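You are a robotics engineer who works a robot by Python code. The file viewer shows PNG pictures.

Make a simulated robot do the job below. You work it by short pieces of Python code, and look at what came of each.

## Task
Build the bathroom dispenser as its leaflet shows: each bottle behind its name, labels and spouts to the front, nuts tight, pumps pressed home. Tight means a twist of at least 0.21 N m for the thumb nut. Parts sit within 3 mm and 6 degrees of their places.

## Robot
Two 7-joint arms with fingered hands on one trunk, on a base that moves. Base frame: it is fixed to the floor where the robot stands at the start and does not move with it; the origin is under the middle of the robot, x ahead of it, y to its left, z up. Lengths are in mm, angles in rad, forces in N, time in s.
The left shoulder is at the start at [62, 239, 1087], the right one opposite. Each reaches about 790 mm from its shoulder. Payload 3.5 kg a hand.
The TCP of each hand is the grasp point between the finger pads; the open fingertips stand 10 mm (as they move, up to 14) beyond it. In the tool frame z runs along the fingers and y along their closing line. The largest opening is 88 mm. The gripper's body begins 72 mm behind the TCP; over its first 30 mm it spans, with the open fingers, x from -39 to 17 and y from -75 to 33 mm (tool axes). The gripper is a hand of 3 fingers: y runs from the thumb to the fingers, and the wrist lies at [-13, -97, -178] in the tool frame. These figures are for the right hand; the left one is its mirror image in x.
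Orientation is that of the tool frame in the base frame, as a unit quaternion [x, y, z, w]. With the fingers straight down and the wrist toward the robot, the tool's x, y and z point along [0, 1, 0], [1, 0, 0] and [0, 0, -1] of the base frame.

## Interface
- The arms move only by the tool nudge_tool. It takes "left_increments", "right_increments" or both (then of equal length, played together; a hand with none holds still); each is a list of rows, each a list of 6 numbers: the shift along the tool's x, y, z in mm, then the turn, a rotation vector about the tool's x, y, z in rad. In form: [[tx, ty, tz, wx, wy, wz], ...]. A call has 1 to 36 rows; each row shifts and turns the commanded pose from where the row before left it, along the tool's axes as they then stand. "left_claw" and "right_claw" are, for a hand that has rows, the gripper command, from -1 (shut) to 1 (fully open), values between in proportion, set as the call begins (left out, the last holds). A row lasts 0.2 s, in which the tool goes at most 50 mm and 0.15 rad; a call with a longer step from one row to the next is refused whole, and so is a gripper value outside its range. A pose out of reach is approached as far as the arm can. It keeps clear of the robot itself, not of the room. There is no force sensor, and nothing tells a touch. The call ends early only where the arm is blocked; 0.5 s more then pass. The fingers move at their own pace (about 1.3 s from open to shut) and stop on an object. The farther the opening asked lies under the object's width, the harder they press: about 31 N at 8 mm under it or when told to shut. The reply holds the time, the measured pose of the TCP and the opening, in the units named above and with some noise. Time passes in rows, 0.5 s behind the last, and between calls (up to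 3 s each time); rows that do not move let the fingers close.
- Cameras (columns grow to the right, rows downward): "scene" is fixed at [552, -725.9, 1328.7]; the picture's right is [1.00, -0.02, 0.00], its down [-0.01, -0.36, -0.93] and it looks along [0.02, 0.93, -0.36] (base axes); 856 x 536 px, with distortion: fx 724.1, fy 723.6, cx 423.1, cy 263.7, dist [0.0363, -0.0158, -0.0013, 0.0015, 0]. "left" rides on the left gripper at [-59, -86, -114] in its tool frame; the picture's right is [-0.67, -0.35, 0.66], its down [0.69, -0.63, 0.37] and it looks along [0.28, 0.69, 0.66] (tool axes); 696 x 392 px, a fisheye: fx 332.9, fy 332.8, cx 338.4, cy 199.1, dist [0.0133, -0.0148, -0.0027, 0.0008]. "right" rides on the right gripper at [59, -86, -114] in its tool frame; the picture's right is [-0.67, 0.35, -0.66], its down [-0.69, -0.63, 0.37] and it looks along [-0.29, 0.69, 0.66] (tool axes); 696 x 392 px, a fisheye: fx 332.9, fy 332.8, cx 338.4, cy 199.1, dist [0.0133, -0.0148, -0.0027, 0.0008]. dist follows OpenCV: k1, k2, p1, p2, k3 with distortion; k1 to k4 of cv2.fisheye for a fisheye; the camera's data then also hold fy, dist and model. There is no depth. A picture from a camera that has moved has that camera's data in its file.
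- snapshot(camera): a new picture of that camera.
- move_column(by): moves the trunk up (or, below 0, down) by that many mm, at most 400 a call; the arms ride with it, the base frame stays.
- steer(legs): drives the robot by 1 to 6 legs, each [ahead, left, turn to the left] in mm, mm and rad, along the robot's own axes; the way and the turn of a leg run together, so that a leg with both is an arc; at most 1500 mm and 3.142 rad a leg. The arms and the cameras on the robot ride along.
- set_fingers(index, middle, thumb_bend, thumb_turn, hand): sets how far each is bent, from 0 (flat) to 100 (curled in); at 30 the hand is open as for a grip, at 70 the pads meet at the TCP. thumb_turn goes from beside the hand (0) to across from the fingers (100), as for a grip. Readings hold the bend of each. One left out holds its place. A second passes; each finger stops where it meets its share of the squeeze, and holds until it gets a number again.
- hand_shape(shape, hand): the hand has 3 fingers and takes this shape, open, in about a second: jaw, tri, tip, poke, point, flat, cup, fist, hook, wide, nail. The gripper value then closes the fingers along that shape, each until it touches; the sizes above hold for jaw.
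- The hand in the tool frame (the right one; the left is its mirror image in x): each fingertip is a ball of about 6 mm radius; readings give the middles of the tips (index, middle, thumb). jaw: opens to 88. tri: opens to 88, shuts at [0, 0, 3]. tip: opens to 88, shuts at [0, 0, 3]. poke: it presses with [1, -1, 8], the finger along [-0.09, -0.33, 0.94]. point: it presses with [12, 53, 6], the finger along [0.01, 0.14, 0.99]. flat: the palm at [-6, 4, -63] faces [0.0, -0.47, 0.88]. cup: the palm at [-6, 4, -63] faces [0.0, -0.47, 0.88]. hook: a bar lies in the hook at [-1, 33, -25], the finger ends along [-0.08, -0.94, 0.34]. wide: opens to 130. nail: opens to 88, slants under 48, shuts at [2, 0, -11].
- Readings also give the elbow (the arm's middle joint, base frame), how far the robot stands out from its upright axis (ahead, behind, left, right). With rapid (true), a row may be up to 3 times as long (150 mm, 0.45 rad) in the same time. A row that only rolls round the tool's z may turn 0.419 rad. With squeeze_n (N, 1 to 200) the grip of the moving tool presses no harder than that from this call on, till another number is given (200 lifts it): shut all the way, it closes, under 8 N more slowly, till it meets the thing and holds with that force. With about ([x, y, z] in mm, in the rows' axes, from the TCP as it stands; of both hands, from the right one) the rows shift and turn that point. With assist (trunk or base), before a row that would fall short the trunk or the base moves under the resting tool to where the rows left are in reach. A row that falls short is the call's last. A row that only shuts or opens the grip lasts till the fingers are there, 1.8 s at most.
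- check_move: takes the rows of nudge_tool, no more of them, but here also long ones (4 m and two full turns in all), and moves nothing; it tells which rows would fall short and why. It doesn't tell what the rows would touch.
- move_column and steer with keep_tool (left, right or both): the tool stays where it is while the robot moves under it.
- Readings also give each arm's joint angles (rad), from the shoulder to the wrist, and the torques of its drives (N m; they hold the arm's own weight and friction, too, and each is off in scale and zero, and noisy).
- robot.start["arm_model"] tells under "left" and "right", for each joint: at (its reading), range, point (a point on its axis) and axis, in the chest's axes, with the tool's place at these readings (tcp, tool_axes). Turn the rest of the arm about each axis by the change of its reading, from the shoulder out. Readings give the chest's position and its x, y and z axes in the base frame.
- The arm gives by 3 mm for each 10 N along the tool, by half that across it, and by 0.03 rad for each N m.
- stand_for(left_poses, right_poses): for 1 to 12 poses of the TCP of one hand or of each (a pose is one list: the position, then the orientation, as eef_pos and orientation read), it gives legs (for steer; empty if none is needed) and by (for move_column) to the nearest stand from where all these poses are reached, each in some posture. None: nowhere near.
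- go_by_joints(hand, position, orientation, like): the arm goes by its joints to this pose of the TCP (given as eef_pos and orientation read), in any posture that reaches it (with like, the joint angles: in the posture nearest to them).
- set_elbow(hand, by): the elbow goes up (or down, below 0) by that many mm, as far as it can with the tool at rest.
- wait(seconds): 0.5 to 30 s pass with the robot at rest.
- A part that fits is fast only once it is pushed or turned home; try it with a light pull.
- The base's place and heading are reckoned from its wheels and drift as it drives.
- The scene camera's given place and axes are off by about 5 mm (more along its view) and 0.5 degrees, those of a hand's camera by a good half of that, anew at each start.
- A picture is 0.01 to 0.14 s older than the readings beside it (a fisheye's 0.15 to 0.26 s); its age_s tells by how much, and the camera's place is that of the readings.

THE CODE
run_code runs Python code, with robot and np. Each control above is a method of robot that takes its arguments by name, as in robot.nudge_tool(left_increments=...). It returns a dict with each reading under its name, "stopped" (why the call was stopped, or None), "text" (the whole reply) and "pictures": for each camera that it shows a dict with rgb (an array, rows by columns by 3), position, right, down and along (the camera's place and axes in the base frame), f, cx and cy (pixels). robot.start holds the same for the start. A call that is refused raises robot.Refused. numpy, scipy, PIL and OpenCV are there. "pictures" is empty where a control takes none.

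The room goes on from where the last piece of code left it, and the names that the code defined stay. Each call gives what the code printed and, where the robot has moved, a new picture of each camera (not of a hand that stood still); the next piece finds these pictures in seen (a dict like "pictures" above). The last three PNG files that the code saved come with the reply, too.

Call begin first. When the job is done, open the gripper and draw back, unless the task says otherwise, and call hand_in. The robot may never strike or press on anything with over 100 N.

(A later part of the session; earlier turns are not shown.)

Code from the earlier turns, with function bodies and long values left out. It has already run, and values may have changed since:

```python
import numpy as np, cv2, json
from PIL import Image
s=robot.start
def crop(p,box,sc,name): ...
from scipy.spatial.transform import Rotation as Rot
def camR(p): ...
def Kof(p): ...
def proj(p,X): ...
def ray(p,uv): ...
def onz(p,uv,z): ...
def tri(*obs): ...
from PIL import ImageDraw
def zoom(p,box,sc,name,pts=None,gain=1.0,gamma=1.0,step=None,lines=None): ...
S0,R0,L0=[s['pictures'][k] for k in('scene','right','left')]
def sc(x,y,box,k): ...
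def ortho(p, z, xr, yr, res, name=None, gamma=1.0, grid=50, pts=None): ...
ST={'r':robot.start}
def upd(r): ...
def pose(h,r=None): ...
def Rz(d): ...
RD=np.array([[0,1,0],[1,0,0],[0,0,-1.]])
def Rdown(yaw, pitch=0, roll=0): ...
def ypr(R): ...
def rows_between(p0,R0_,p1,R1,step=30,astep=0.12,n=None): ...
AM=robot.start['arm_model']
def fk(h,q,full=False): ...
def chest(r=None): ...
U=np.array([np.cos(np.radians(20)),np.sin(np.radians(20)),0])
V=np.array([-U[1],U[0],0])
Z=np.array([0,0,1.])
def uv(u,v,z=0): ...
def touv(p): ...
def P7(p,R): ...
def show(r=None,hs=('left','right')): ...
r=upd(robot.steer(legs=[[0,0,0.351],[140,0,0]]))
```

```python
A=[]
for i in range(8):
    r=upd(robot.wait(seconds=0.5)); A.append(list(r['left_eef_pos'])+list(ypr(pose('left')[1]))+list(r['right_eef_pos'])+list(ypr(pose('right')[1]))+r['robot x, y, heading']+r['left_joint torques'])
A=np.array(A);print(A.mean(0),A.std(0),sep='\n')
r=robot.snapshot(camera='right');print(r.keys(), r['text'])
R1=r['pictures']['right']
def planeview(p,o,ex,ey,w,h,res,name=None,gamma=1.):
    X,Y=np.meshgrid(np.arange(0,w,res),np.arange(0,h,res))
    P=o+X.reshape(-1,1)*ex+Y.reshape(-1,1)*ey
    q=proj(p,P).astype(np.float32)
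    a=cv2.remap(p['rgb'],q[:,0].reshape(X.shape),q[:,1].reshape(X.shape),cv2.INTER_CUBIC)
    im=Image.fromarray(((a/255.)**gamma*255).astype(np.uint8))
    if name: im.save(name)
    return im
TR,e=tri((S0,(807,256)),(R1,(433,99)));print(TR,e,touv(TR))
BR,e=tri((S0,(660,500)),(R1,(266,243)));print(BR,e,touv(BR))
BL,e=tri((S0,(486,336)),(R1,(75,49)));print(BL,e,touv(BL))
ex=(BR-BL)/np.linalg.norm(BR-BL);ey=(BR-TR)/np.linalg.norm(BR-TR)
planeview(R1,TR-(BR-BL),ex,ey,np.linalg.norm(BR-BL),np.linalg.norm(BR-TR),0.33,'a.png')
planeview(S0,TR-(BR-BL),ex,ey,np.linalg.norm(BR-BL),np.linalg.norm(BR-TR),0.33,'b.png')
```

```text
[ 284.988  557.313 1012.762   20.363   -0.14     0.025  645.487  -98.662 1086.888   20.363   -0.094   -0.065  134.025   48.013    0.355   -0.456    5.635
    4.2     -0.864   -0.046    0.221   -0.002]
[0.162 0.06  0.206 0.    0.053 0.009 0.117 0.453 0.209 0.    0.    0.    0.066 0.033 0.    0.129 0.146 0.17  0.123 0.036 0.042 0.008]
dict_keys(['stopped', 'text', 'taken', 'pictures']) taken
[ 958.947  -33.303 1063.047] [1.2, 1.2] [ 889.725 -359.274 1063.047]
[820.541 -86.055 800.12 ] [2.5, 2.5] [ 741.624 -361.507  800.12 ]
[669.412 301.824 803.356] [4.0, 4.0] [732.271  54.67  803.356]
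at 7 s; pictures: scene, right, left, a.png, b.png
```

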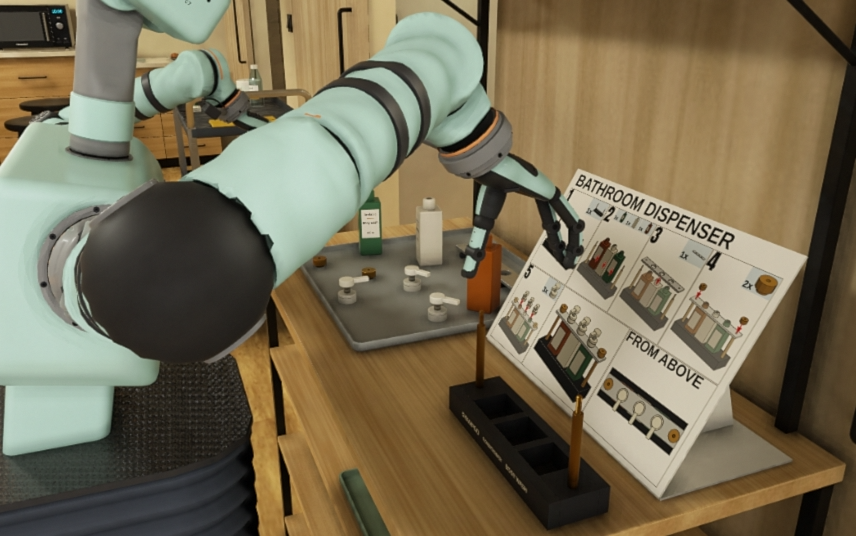

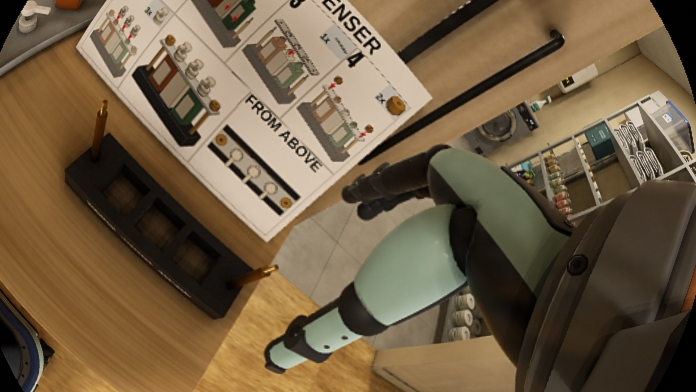

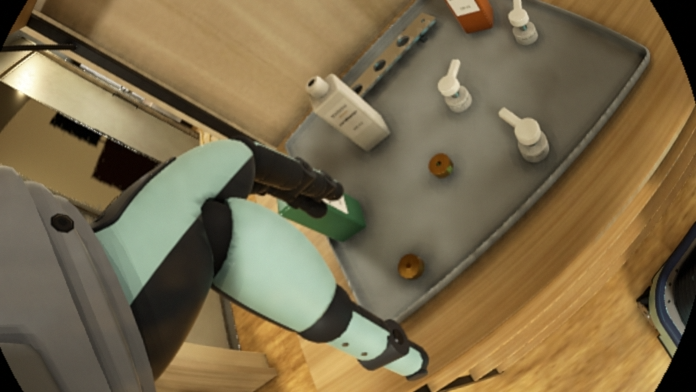

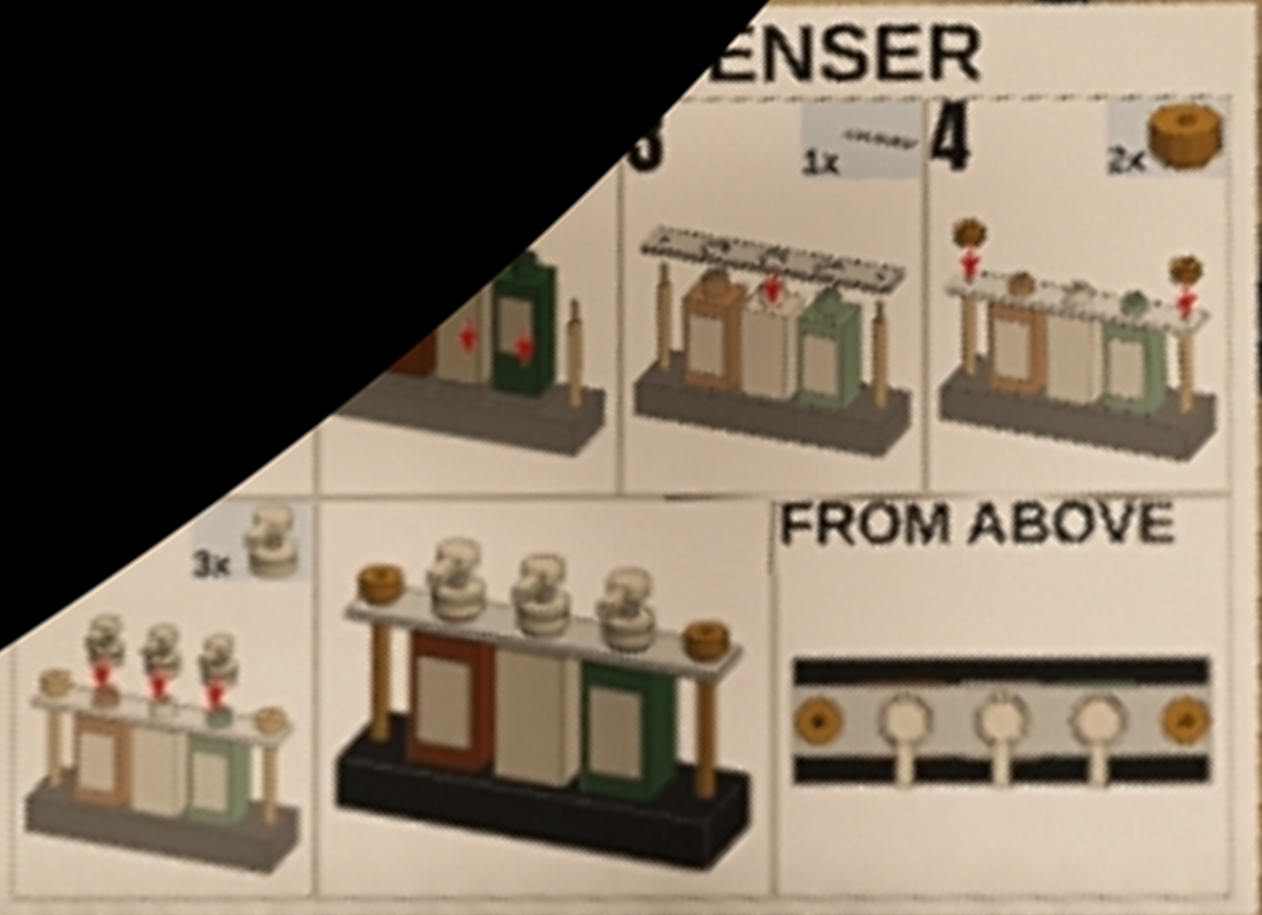

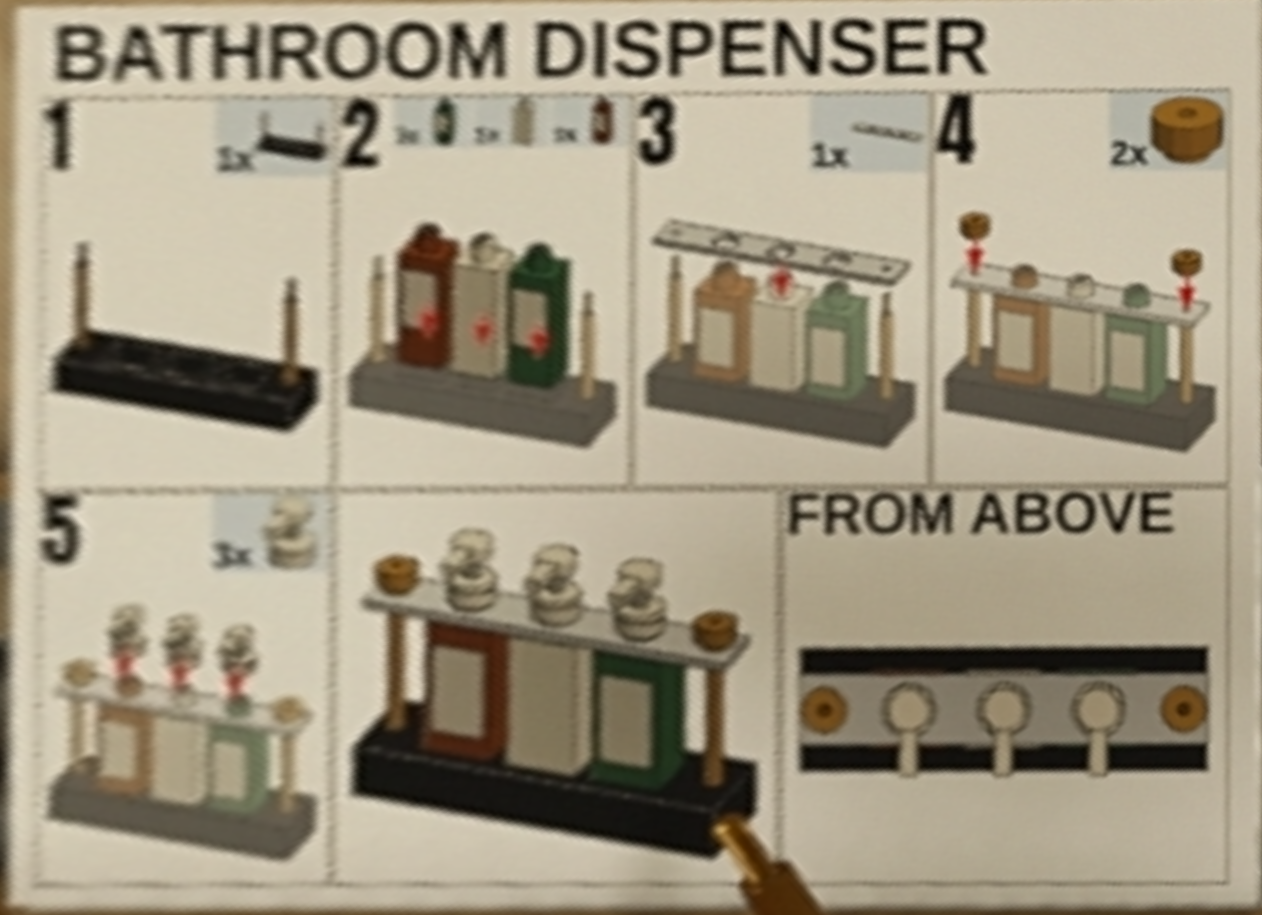

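```python
def nudge(h,rows,claw=None,**kw):
    r=None
    for i in range(0,len(rows),36):
        k={h+'_increments':[list(map(float,x)) for x in rows[i:i+36]]}
        if claw is not None and i==0: k[h+'_claw']=float(claw)
        r=upd(robot.nudge_tool(**k,**kw))
        if r.get('stopped'): break
    return r
def chk(h,p,R,verbose=True):
    p0,R0_=pose(h); rows=rows_between(p0,R0_,np.array(p,float),R,step=40,astep=0.14)
    if len(rows)>36: rows=rows_between(p0,R0_,np.array(p,float),R,n=36)
    r=robot.check_move(**{h+'_increments':rows})
    if verbose: print(r['text'])
    return r
def mv(h,p,R=None,step=25,astep=0.1,fix=0,claw=None,**kw):
    p0,R0_=pose(h); p=np.array(p,float)
    if R is None: R=R0_
    r=nudge(h,rows_between(p0,R0_,p,R,step,astep),claw,**kw)
    for i in range(fix):
        if r.get('stopped'): break
        r=upd(robot.wait(seconds=0.5))
        p0,R0_=pose(h)
        if np.linalg.norm(p-p0)<0.4 and np.linalg.norm(Rot.from_matrix(R0_.T@R).as_rotvec())<0.004: break
        r=nudge(h,rows_between(p0,R0_,p,R,step,astep))
    return r
VIEWS=[]
def snap(cam,n=1,wait=0.5):
    # averaged picture at rest, with averaged pose
    ims=[];ps=[];Rs=[];T=[];TR_=[]
    for i in range(n):
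        r=upd(robot.wait(seconds=wait if i==0 else 0.5))
        p=robot.snapshot(camera=cam)['pictures'][cam]
        ims.append(p['rgb'].astype(np.float32));ps.append(p['position']);Rs.append(camR(p))
        if cam!='scene': a,b=pose(cam);T.append(a);TR_.append(b)
    p=dict(p);p['rgb']=np.clip(np.mean(ims,0)+.5,0,255).astype(np.uint8);p['position']=np.mean(ps,0)
    M=Rot.from_matrix(np.array(Rs)).mean().as_matrix();p['right'],p['down'],p['along']=M
    p['cam']=cam;p['read']={k:v for k,v in ST['r'].items() if k not in('pictures','text')}
    if cam!='scene': p['tcp']=np.mean(T,0);p['tR']=Rot.from_matrix(np.array(TR_)).mean().as_matrix()
    VIEWS.append(p);p['id']=len(VIEWS)-1
    return p
def sheet(ps,name,cols=2,sc=1.0,gamma=1.0):
    ims=[Image.fromarray(((p['rgb']/255.)**gamma*255).astype(np.uint8)) if isinstance(p,dict) else p for p in ps]
    ims=[im.resize((int(im.width*sc),int(im.height*sc)),Image.BICUBIC) for im in ims]
    w=max(i.width for i in ims);h=max(i.height for i in ims)
    S=Image.new('RGB',(w*cols,h*((len(ims)+cols-1)//cols)))
    for k,im in enumerate(ims):
        S.paste(im,(k%cols*w,k//cols*h))
        if isinstance(ps[k],dict) and 'id' in ps[k]: ImageDraw.Draw(S).text((k%cols*w+w//2,k//cols*h+5),str(ps[k]['id']),fill=(255,0,255))
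    S.save(name)
poses=[(uv(600,-300,1030),Rdown(20)),(uv(600,-250,1000),Rdown(50)),(uv(620,-200,1000),Rdown(75)),(uv(580,-280,1020),Rdown(45,20)),(uv(560,-330,1000),Rdown(20,0,20)),(uv(560,-330,1000),Rdown(20,0,-20))]
for p,R in poses:
    print(touv(p),ypr(R),R[:,2]); chk('right',p,R)
```

```text
[ 600. -300. 1030.] [20. -0.  0.] [ 0.  0. -1.]
every row is in reach
right fingertips at the last pose, as now bent (base frame): [[711.0, -55.0, 1029.0], [716.0, -68.0, 1028.0], [619.0, -94.0, 1030.0]]
[ 600. -250. 1000.] [50. -0.  0.] [ 0.  0. -1.]
every row is in reach
right fingertips at the last pose, as now bent (base frame): [[677.0, 11.0, 999.0], [688.0, 3.0, 998.0], [617.0, -68.0, 1000.0]]
[ 620. -200. 1000.] [75. -0.  0.] [ 0.  0. -1.]
right hand would fall short: row 4, 5, 6, 7 (row 4: joint 7 at its end (1 is at the shoulder); short by 19.0 mm and 0.122 rad; another posture of the arm reaches the last pose; with assist the robot looks for a place from which the rows are in reach)
right fingertips at the last pose, as now bent (base frame): [[659.0, 73.0, 999.0], [672.0, 70.0, 998.0], [638.0, -24.0, 1000.0]]
[ 580. -280. 1020.] [45. 20. -0.] [ 0.242  0.242 -0.94 ]
every row is in reach
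right fingertips at the last pose, as now bent (base frame): [[670.0, -28.0, 1036.0], [681.0, -37.0, 1035.0], [608.0, -98.0, 1003.0]]
[ 560. -330. 1000.] [20. -0. 20.] [-0.117  0.321 -0.94 ]
every row is in reach
right fingertips at the last pose, as now bent (base frame): [[683.0, -97.0, 1001.0], [688.0, -108.0, 995.0], [592.0, -135.0, 1000.0]]
[ 560. -330. 1000.] [ 20.  -0. -20.] [ 0.117 -0.321 -0.94 ]
every row is in reach
right fingertips at the last pose, as now bent (base frame): [[684.0, -98.0, 997.0], [689.0, -110.0, 1001.0], [592.0, -136.0, 1000.0]]
at 7 s; pictures: scene
```

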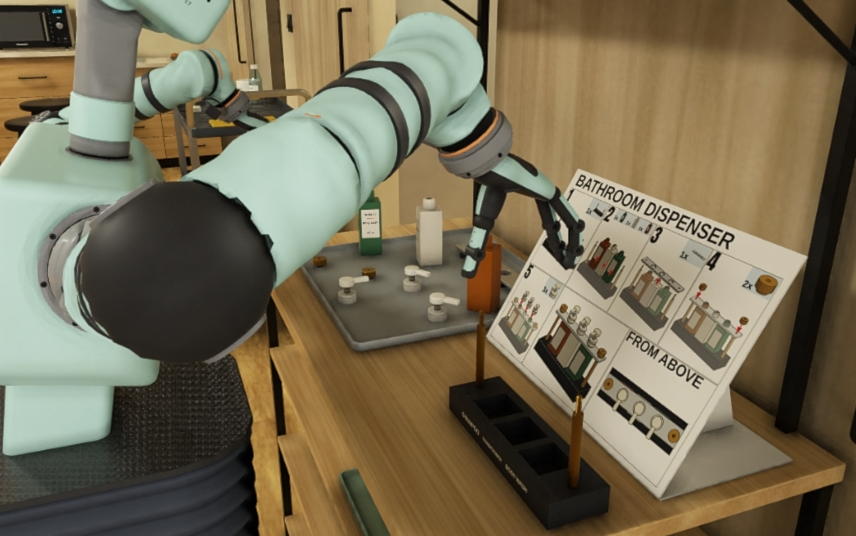

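```python
poses=[(uv(570,-312,1087),Rdown(20)),(uv(600,-300,1030),Rdown(20)),(uv(600,-250,1000),Rdown(50)),(uv(580,-280,1020),Rdown(45,20)),(uv(560,-330,1000),Rdown(20,0,20)),(uv(560,-330,1000),Rdown(20,0,-20)),(uv(580,-220,1000),Rdown(-10,0,0)),(uv(580,-150,1000),Rdown(10,15,0)),(uv(540,-200,960),Rdown(20,10,0))]
vs=[]
for p,R in poses:
    t=chk('right',p,R,False)['text']
    if not t.startswith('every'): print('skip',t); continue
    mv('right',p,R); v=snap('right',3); vs.append(v); print(v['id'],v['tcp']-p,ypr(v['tR'])-ypr(R),ST['r']['right_joint angles'],ST['r']['chest position'])
sheet(vs[:6],'a.png');sheet(vs[6:],'b.png')
```

```text
0 [-0.035  0.333  0.4  ] [-0.05  -0.16   0.028] [1.365, 1.916, -0.614, 2.243, -1.937, 1.588, -2.752] [164.4, 59.6, 1087.8]
1 [-1.388  0.229 -0.833] [-0.05  -0.16   0.028] [1.269, 1.794, -0.686, 2.265, -2.114, 1.499, -2.618] [163.4, 61.4, 1087.3]
2 [2.279 0.078 1.167] [-0.241  0.323  0.118] [1.346, 1.74, -0.885, 2.241, -1.843, 1.148, -3.004] [162.5, 60.1, 1089.9]
3 [-0.121 -0.991 -0.133] [ 0.339 -0.088 -0.29 ] [1.302, 2.154, -1.044, 2.459, -1.854, 0.459, -2.639] [164.4, 59.5, 1086.3]
4 [-0.328  1.001 -0.233] [0.003 0.017 0.246] [1.279, 2.199, -1.084, 2.311, -1.419, 0.71, -2.705] [164.4, 59.5, 1086.3]
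5 [ 0.372 -0.399  0.3  ] [-0.078  0.255 -0.218] [1.183, 1.806, -0.656, 2.48, -2.487, 1.808, -2.714] [164.6, 59.7, 1086.3]
6 [-1.366  0.361  0.533] [ 0.022  0.028 -0.323] [1.67, 1.361, -1.075, 2.398, -2.709, 2.299, -2.103] [163.7, 61.8, 1090.8]
skip right hand would fall short: row 4 (row 4: joint 4, 5 at its end (1 is at the shoulder); short by 17.0 mm and 0.105 rad; the last pose is in reach with the trunk moved by -50.0 mm; with assist the robot looks for a place from which the rows are in reach)
right fingertips at the last pose, as now bent (base frame): [[643.0, 70.0, 1011.0], [647.0, 56.0, 1010.0], [549.0, 48.0, 986.0]]
skip right hand would fall short: row 2, 3, 4 (row 2: joint 4, 5 at its end (1 is at the shoulder); short by 10.0 mm and 0.087 rad; the last pose is in reach with the trunk moved by 50.0 mm; with assist the robot looks for a place from which the rows are in reach)
right fingertips at the last pose, as now bent (base frame): [[620.0, 17.0, 966.0], [626.0, 5.0, 965.0], [530.0, -21.0, 950.0]]
at 28 s; pictures: scene, right, a.png, b.png
```

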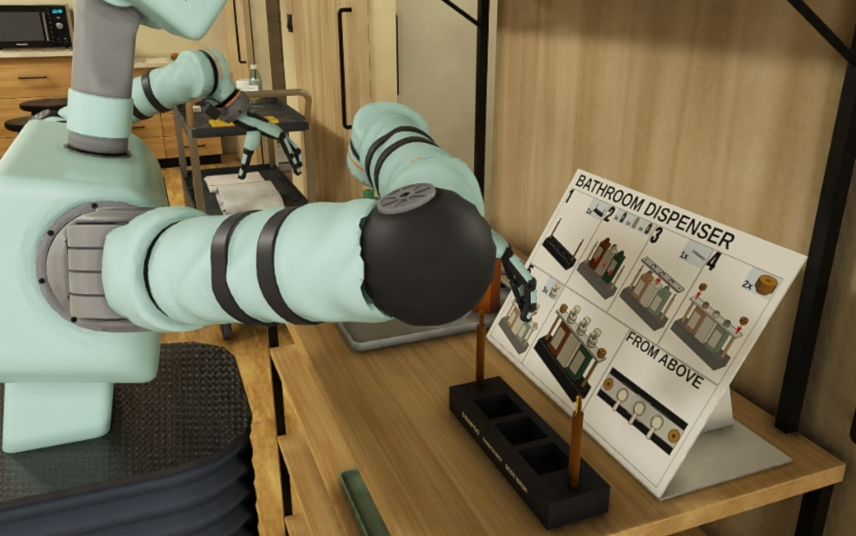

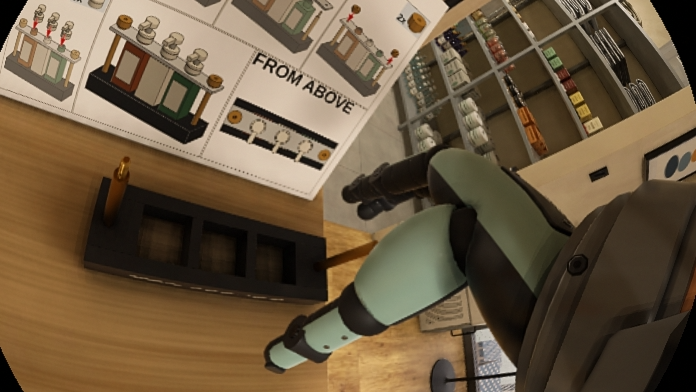

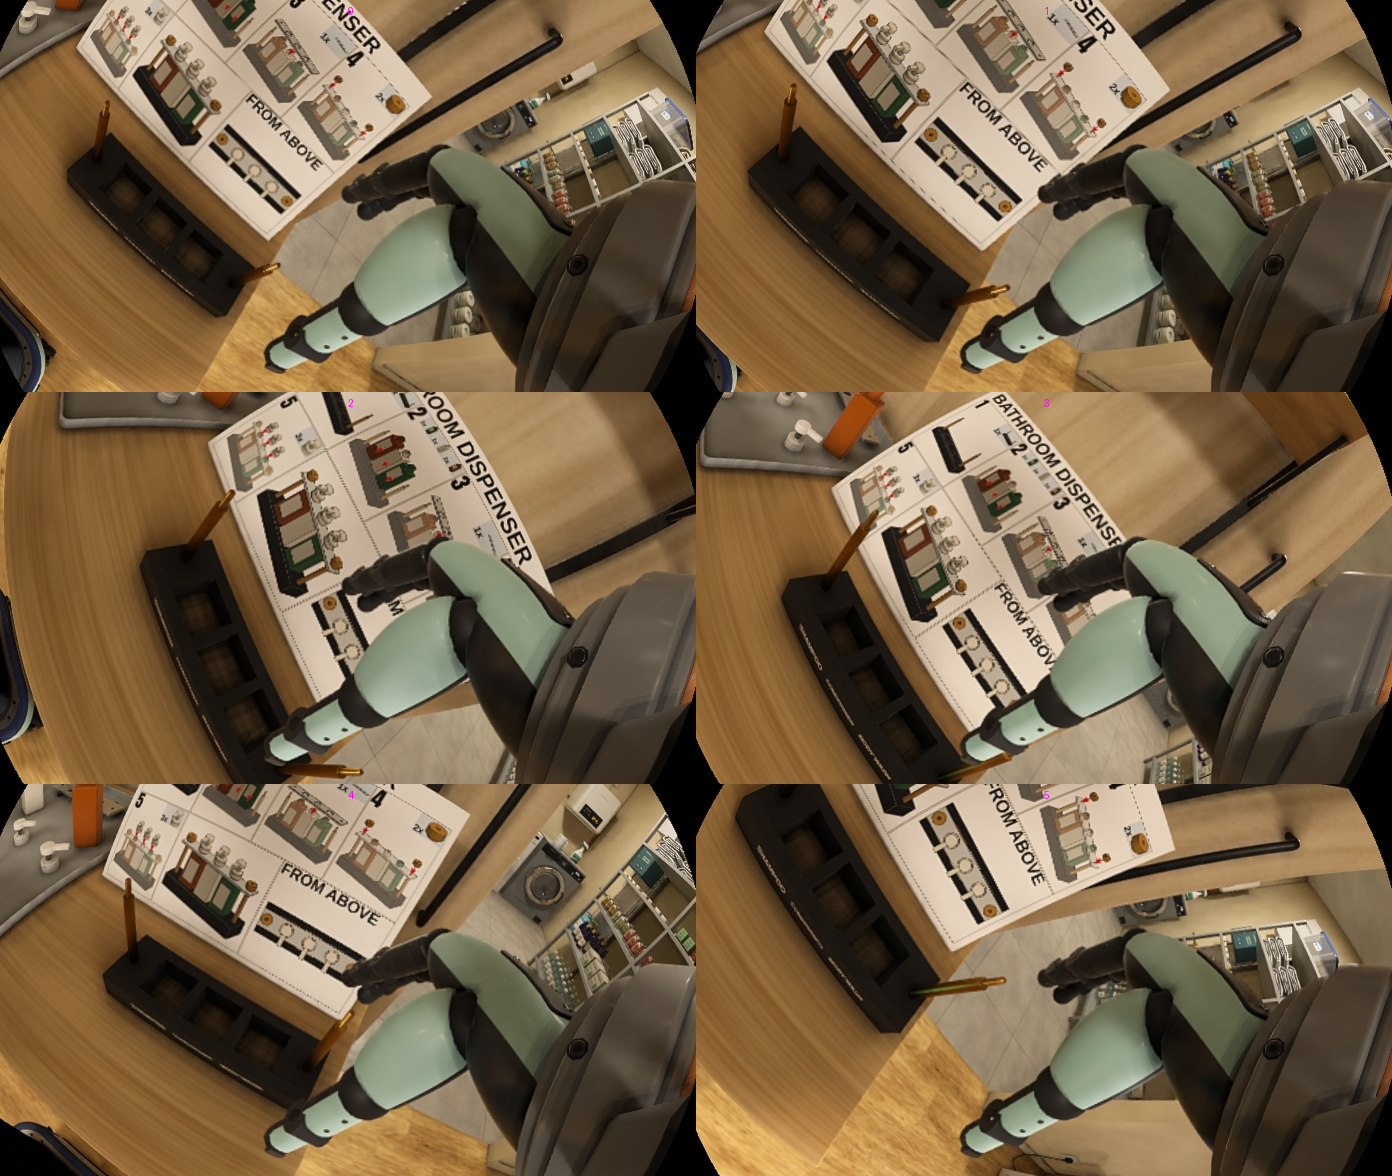

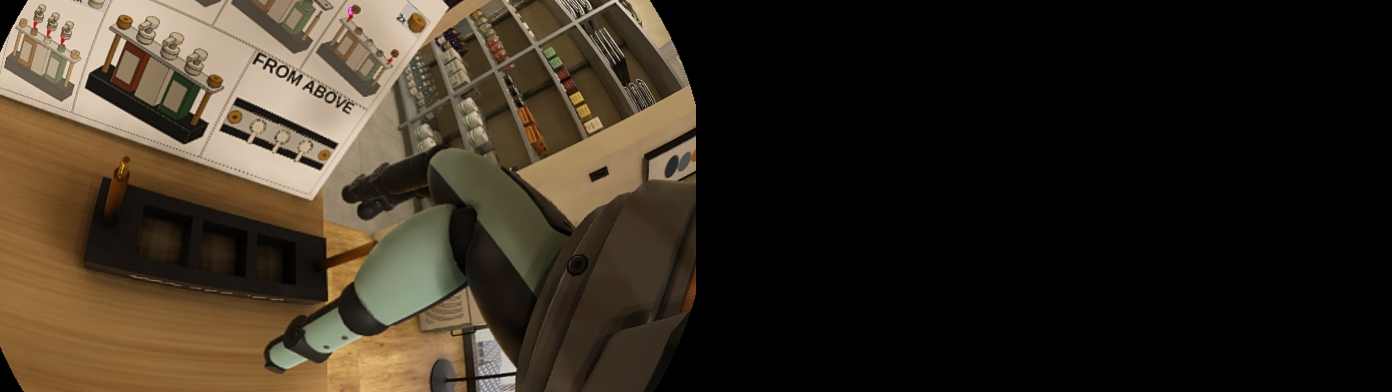

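```python
def safe(h,p,R,**kw):
    t=chk(h,p,R,False)['text']
    if not t.startswith('every'): print('skip',touv(np.array(p)),ypr(R),t.split('\n')[0]); return False
    r=mv(h,p,R,**kw); return not r.get('stopped')
vs=[]
for p,R in [(uv(640,-330,1020),Rdown(30,0,0)),(uv(620,-420,1020),Rdown(45,10,0)),(uv(560,-480,1020),Rdown(45,10,0))]:
    if safe('right',p,R): vs.append(snap('right',3))
poses=[(uv(520,420,1050),Rdown(20)),(uv(580,300,1040),Rdown(20)),(uv(620,200,1040),Rdown(0)),(uv(620,100,1030),Rdown(-20)),(uv(620,40,1030),Rdown(-40,10)),(uv(600,20,1020),Rdown(-30,0,15)),(uv(620,0,1020),Rdown(-10,0,-15)),(uv(640,-30,1030),Rdown(-20,15,0)),(uv(640,0,1000),Rdown(10,0,0))]
for p,R in poses:
    if safe('left',p,R):
        v=snap('left',3); vs.append(v); print(v['id'],v['tcp']-p,ypr(v['tR'])-ypr(R),ST['r']['left_joint angles'],ST['r']['chest position'])
sheet(vs[:6],'a.png');sheet(vs[6:],'b.png')
```

```text
skip [ 620. -420. 1020.] [45. 10.  0.] right hand would fall short: row 1, 2, 3 (row 1: joint 7 at its end (1 is at the shoulder); short by 10.0 mm and 0.035 rad; another posture of the arm reaches the last pose; with assist the robot looks for a place from which the rows are in reach)
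skip [ 560. -480. 1020.] [45. 10.  0.] right hand would fall short: row 2, 3, 4, 5 (row 2: joint 7 at its end (1 is at the shoulder); short by 35.0 mm and 0.07 rad; another posture of the arm reaches the last pose; with assist the robot looks for a place from which the rows are in reach)
8 [-0.092 -1.021  2.3  ] [ 0.363 -0.159  0.029] [-0.663, 1.574, 1.306, 2.168, 2.084, -1.574, 0.969] [164.0, 60.4, 1090.6]
9 [-0.616  0.287  0.7  ] [-0.05   0.066 -0.094] [-0.644, 1.99, 1.204, 2.197, 1.92, -1.379, 1.337] [166.6, 60.7, 1087.8]
10 [ 0.795 -0.524  0.6  ] [-0.325  0.188  0.298] [-0.728, 2.299, 1.253, 2.047, 1.95, -1.096, 1.049] [167.0, 60.5, 1087.6]
11 [-1.741 -0.422  0.7  ] [-0.066 -0.037 -0.254] [-0.859, 2.532, 1.386, 1.948, 2.018, -0.946, 0.775] [166.2, 59.2, 1088.8]
skip [ 620.   40. 1030.] [-40.  10.   0.] left hand would fall short: row 2, 3 (row 2: joint 2 at its end (1 is at the shoulder); short by 10.0 mm and 0.052 rad; another posture of the arm reaches the last pose; with assist the robot looks for a place from which the rows are in reach)
skip [ 600.   20. 1020.] [-30.  -0.  15.] left hand would fall short: row 1, 2, 3 (row 1: joint 2 at its end (1 is at the shoulder); short by 16.0 mm and 0.07 rad; another posture of the arm reaches the last pose; with assist the robot looks for a place from which the rows are in reach)
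skip [ 620.   -0. 1020.] [-10.  -0. -15.] left hand would fall short: row 1, 2, 3 (row 1: joint 2 at its end (1 is at the shoulder); short by 20.0 mm and 0.052 rad; another posture of the arm reaches the last pose; with assist the robot looks for a place from which the rows are in reach)
skip [ 640.  -30. 1030.] [-20.  15.   0.] left hand would fall short: row 1, 2, 3, 4 (row 1: joint 2 at its end (1 is at the shoulder); short by 17.0 mm and 0.035 rad; another posture of the arm reaches the last pose; with assist the robot looks for a place from which the rows are in reach)
skip [ 640.   -0. 1000.] [10. -0.  0.] left hand would fall short: row 1, 2, 3, 4 (row 1: joint 2 at its end (1 is at the shoulder); short by 18.0 mm and 0.087 rad; another posture of the arm reaches the last pose; with assist the robot looks for a place from which the rows are in reach)
Traceback (most recent call last):
  File "code10", line 13, in <module>
    sheet(vs[:6],'a.png');sheet(vs[6:],'b.png')
                          ~~~~~^^^^^^^^^^^^^^^^
  File "code8", line 45, in sheet
    w=max(i.width for i in ims);h=max(i.height for i in ims)
ValueError: max() iterable argument is empty
at 44 s; pictures: scene, right, left, a.png
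```

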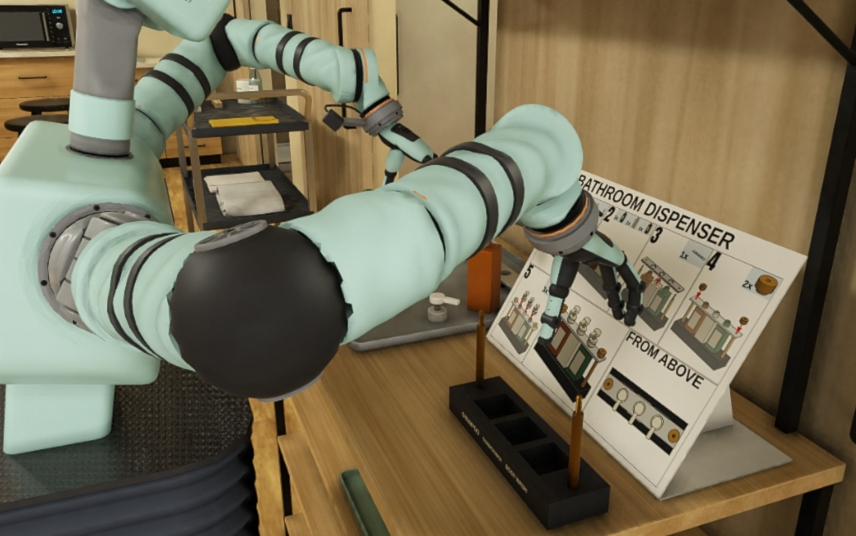

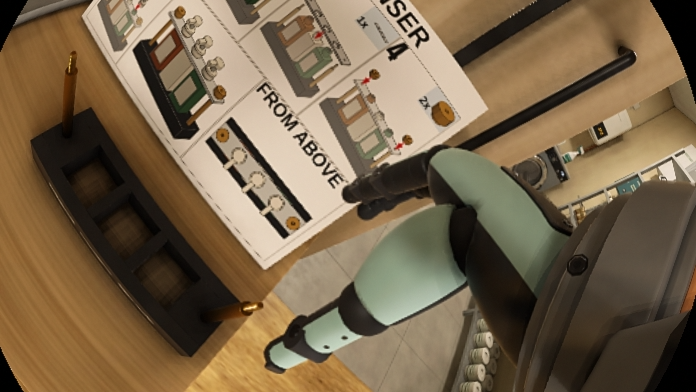

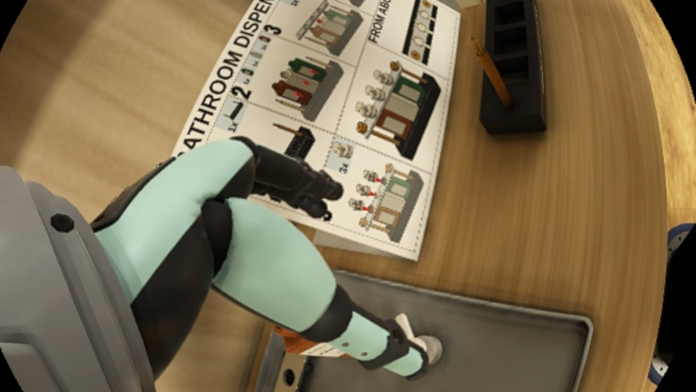

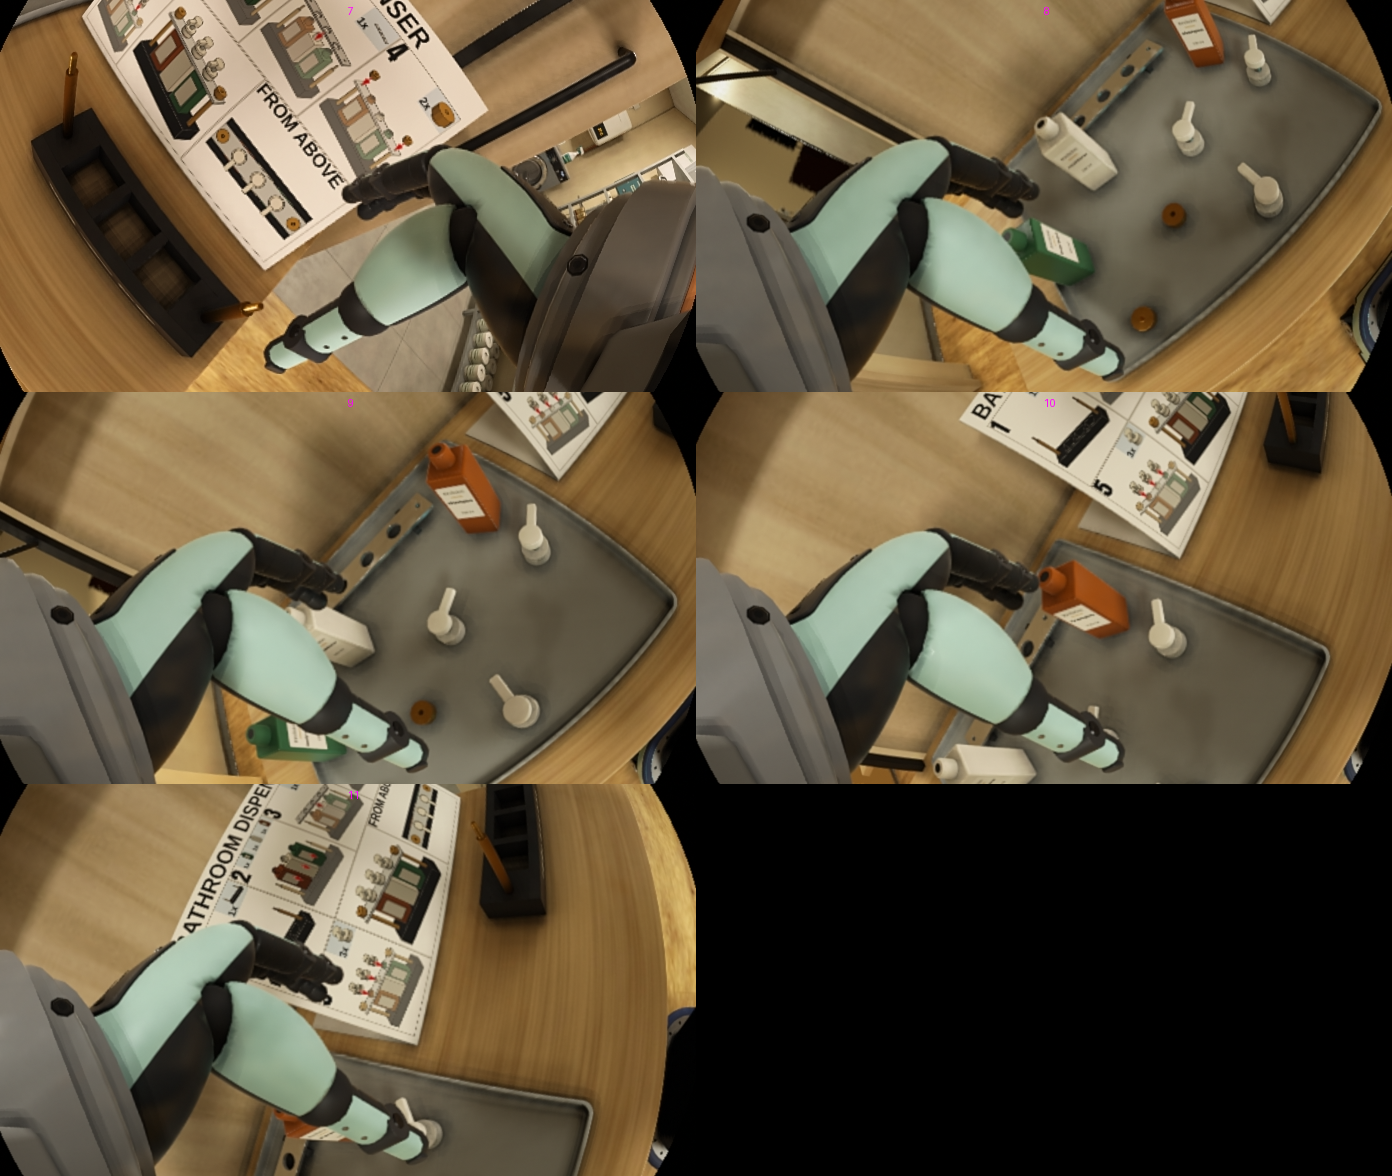

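```python
c0=chest()
r=upd(robot.move_column(by=150)); r=upd(robot.wait(seconds=1)); show()
print(touv(c0[0]),touv(chest()[0]),np.degrees(np.arcsin(chest()[1][2,0])))
def fkJ(h,q):
    m=AM[h];R=np.eye(3);t=np.zeros(3);P=[];A=[]
    for i in range(7):
        a=AX[h][i];c=PT[h][i]
        P.append(R@c+t);A.append(R@a)
        K=np.array([[0,-a[2],a[1]],[a[2],0,-a[0]],[-a[1],a[0],0]]);d=q[i]-m['at'][i]
        Ri=np.eye(3)+np.sin(d)*K+(1-np.cos(d))*K@K
        t=R@(c-Ri@c)+t;R=R@Ri
    p=R@np.array(m['tcp'])+t;Rt=R@np.array(m['tool_axes']).T
    P=np.array(P);A=np.array(A)
    J=np.vstack([np.cross(A,p-P).T,A.T])
    return p,Rt,J,P
AX={h:[np.array(a)/np.linalg.norm(a) for a in AM[h]['axis']] for h in AM};PT={h:np.array(AM[h]['point']) for h in AM}
LIM=np.array(AM['left']['range'])
def ik(h,p,R,q0,ch=None,it=60):
    c,Rc=ch or chest(); pt=Rc.T@(p-c);Rt=Rc.T@R;q=np.array(q0,float)
    for k in range(it):
        a,b,J,P=fkJ(h,q);e=np.r_[(pt-a)/300,cv2.Rodrigues(Rt@b.T)[0].ravel()];J=J.copy();J[:3]/=300
        Ji=J.T@np.linalg.inv(J@J.T+1e-4*np.eye(6))
        g=np.exp(-(q-LIM[:,0])/0.25)-np.exp(-(LIM[:,1]-q)/0.25)
        dq=Ji@e+(np.eye(7)-Ji@J)@g*(0.3 if k<it-8 else 0)
        q=np.clip(q+dq/max(1,np.abs(dq).max()/0.3),LIM[:,0],LIM[:,1])
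    a,b,J,P=fkJ(h,q);err=np.linalg.norm(pt-a)+300*np.linalg.norm(cv2.Rodrigues(Rt@b.T)[0])
    return q,err,min((q-LIM[:,0]).min(),(LIM[:,1]-q).min()),Rc@P[3]+c
rng=np.random.default_rng(0)
def iks(h,p,R,ch=None,n=20):
    out=[]
    for i in range(n):
        q,e,m,el=ik(h,p,R,rng.uniform(LIM[:,0],LIM[:,1]),ch)
        if e<1 and not any(np.abs(q-o[0]).max()<0.4 for o in out): out.append((q,m,el))
    return sorted(out,key=lambda o:-o[1])
for q,m,el in iks('left',uv(620,100,950),Rdown(20),n=40): print(q,round(m,2),touv(el).round())
```

```text
left xyz [ 514.3  293.3 1244.5] uvz [ 583.6   99.7 1244.5] ypr [-20.31   5.76   4.66] gap 87.9 q [-0.916, 2.557, 1.408, 1.902, 2.03, -0.955, 0.742]
right xyz [ 716.1  -93.2 1167.8] uvz [ 641.  -332.5 1167.8] ypr [30.    0.18  0.37] gap 87.5 q [1.166, 1.548, -0.845, 1.876, -2.051, 1.344, -2.998]
t 47.3 base [134.0, 48.0, 0.355] trunk [-318.0, 136.0] chest [119.0, 41.9, 1241.0] [0.936, 0.348, -0.0539]
[ 176.425   -1.214 1088.8  ] [ 126.154   -1.327 1241.   ] -3.0897398062299444
[ 0.86   0.653 -0.927  1.913  1.028 -1.824  1.75 ] 0.6 [ 400.  370. 1090.]
[ 1.471  0.821 -1.682  1.924  1.097 -1.352  2.106] 0.59 [ 456.  364. 1250.]
[ 0.492  0.126 -0.368  1.893  0.665 -2.043  1.194] 0.53 [321. 253. 979.]
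[ 1.747  0.744 -2.021  1.918 -2.681  1.116 -1.48 ] 0.18 [ 466.  324. 1314.]
[ 0.684  0.479 -0.686  1.904  2.792  1.958 -2.851] 0.07 [ 370.  338. 1035.]
at 47 s; pictures: scene, right, left
```

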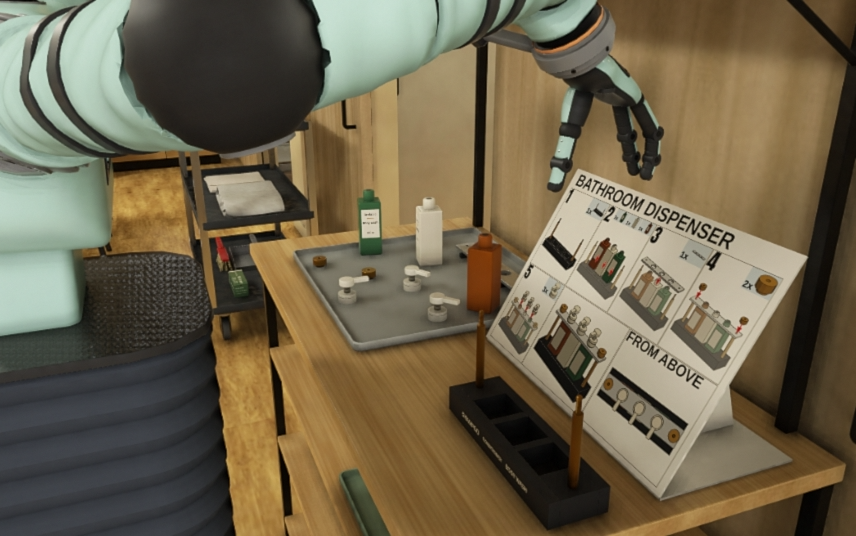

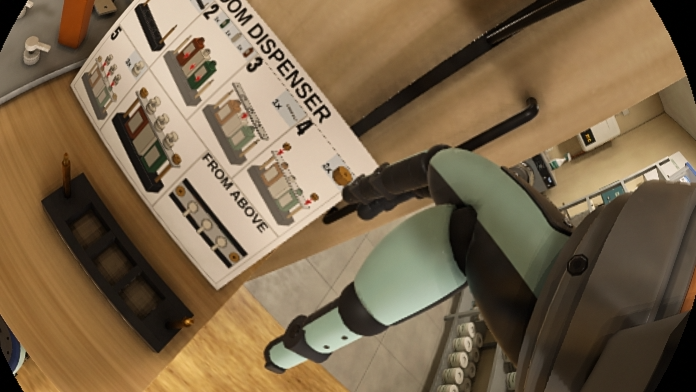

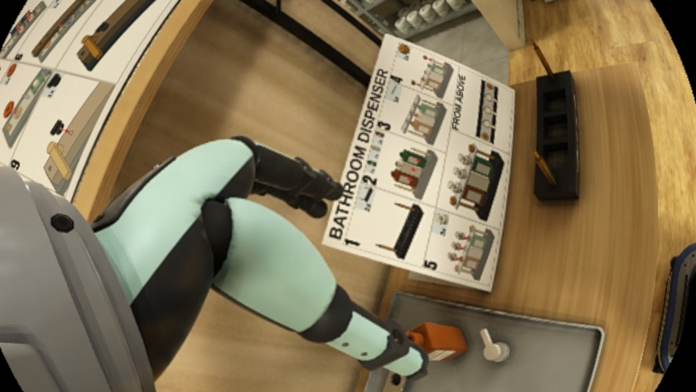

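```python
vL=snap('left',3);vR=snap('right',3);vS=snap('scene',4)
print('cam',touv(vL['position']))
for q in [(207,0),(143,100),(95,205),(195,0),(130,100),(85,195)]:
    d=touv(ray(vL,q)[0]);print(q,d,'slope',d[2]/d[0])
v=VIEWS[9];print('cam',touv(v['position']))
for q in [(33,3),(5,80),(25,3)]:
    d=touv(ray(v,q)[0]);print(q,d,'slope',d[2]/d[0])
v=VIEWS[8];print('cam',touv(v['position']))
sheet([zoom(vL,(0,0,260,260),2.5,None),zoom(VIEWS[9],(0,0,260,260),2.5,None),zoom(VIEWS[8],(0,0,260,260),2.5,None),zoom(VIEWS[3],(436,0,696,260),2.5,None)],'a.png')
```

```text
cam [ 466.176  110.311 1343.8  ]
(207, 0) [ 0.816 -0.577  0.044] slope 0.053938414378091055
(143, 100) [ 0.958 -0.28   0.058] slope 0.060532890031354335
(95, 205) [0.997 0.037 0.066] slope 0.06641644190262361
(195, 0) [ 0.824 -0.562  0.074] slope 0.08926624904423607
(130, 100) [ 0.96  -0.264  0.093] slope 0.09665411532262623
(85, 195) [0.994 0.023 0.104] slope 0.10477651016580586
cam [ 494.152  241.948 1153.7  ]
(33, 3) [0.879 0.3   0.37 ] slope 0.42077856851344186
(5, 80) [0.807 0.487 0.335] slope 0.4147638480790823
(25, 3) [0.868 0.307 0.391] slope 0.45024289987202415
cam [ 435.196  360.069 1166.   ]
at 52 s; pictures: scene, a.png
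```

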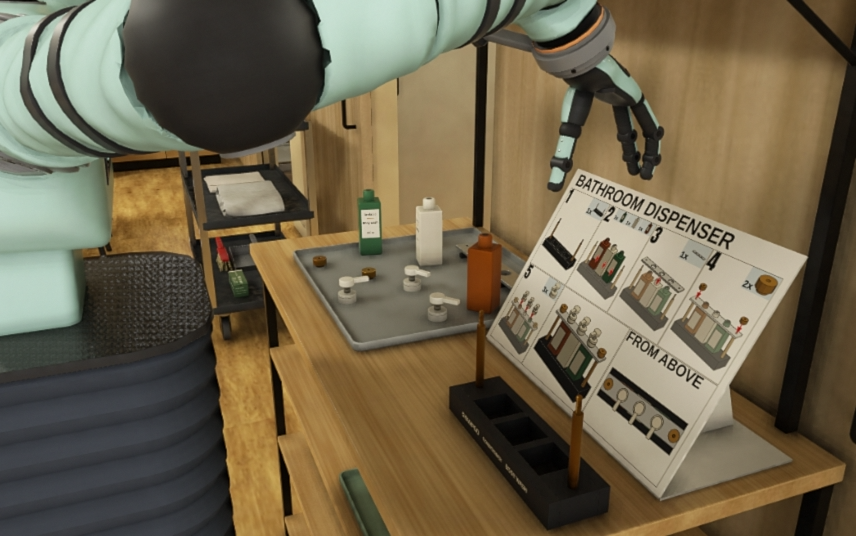

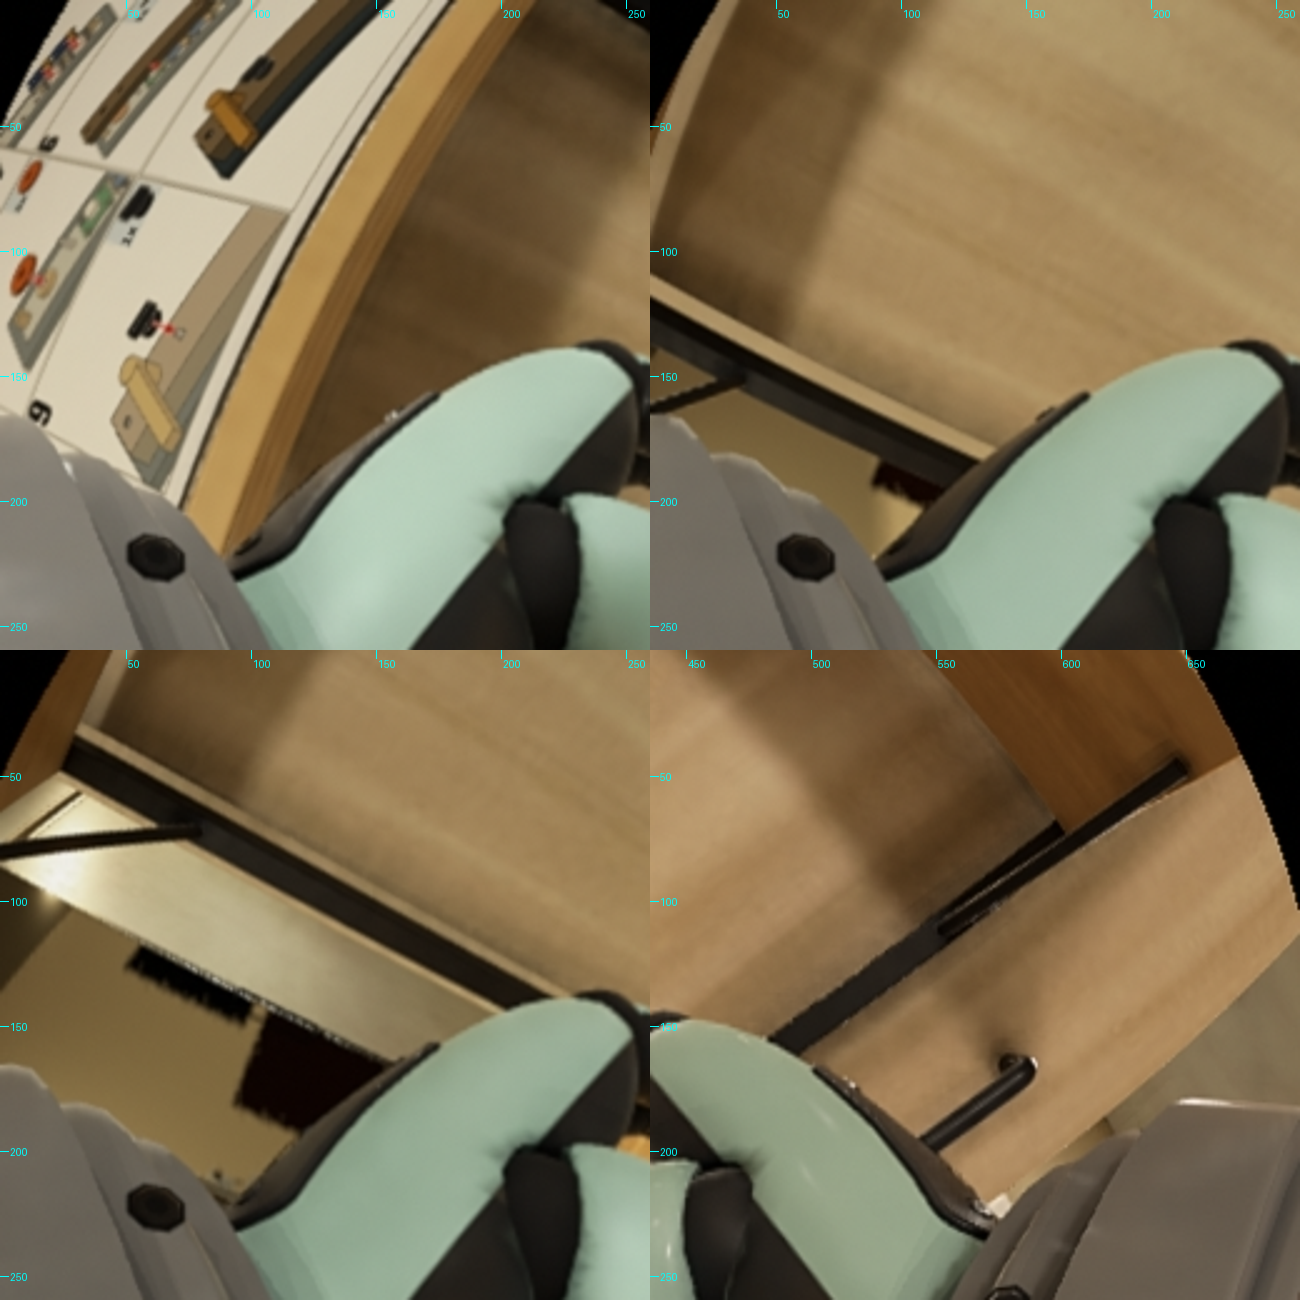

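```python
p=uv(430,430,1120);R=Rdown(20)
print(safe('left',p,R)); show(hs=['left'])
for q,m,el in iks('left',p,R,n=40): print(q,round(m,2),touv(el).round())
print('right')
for q,m,el in iks('right',uv(430,-430,1120),R,n=40): print(q,round(m,2),touv(el).round())
```

```text
True
left xyz [ 254.6  551.7 1119. ] uvz [ 427.9  431.4 1119. ] ypr [19.95  0.25  0.04] gap 87.9 q [-0.85, 1.358, 1.079, 2.354, 1.833, -1.365, 0.822]
t 56.1 base [134.0, 48.0, 0.355] trunk [-318.0, 136.0] chest [118.2, 43.6, 1239.9] [0.9359, 0.3479, -0.0543]
[-0.393  1.178  0.867  2.366  1.924 -1.809  0.957] 0.15 [  98.  525. 1154.]
[-0.193  1.044  0.823  2.375 -2.565  2.1    2.765] 0.14 [ 129.  512. 1108.]
[2.034 0.209 1.949 2.421 1.178 2.056 0.243] 0.09 [ 463.  197. 1371.]
[ 1.008  2.453 -1.237  2.423  1.861 -0.578  0.521] 0.09 [  71.  467. 1412.]
[ 1.954  0.178  1.897  2.423 -0.471 -2.193 -1.405] 0.09 [ 471.  195. 1346.]
[ 1.584  2.415 -1.64   2.428  1.794 -0.917  0.646] 0.09 [  54.  496. 1341.]
[ 1.14   2.434 -1.326  2.425 -1.644  0.659 -2.921] 0.08 [  65.  476. 1396.]
right
[-0.485  1.199  0.919  2.368  1.91  -1.736  0.928] 0.14 [  91. -525. 1167.]
[-0.282  1.078  0.865  2.377 -2.485  2.005  2.829] 0.14 [ 118. -515. 1121.]
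[ 2.145  0.285  2.009  2.421 -0.719 -1.869 -1.661] 0.09 [ 451. -204. 1406.]
[2.035 0.234 1.943 2.425 1.172 2.052 0.23 ] 0.09 [ 465. -199. 1373.]
[ 1.471  2.441 -1.566  2.432  1.809 -0.85   0.612] 0.08 [  55. -488. 1355.]
[ 1.228  2.451 -1.4    2.43  -1.67   0.704 -2.946] 0.06 [  62. -477. 1386.]
at 56 s; pictures: scene, left
```

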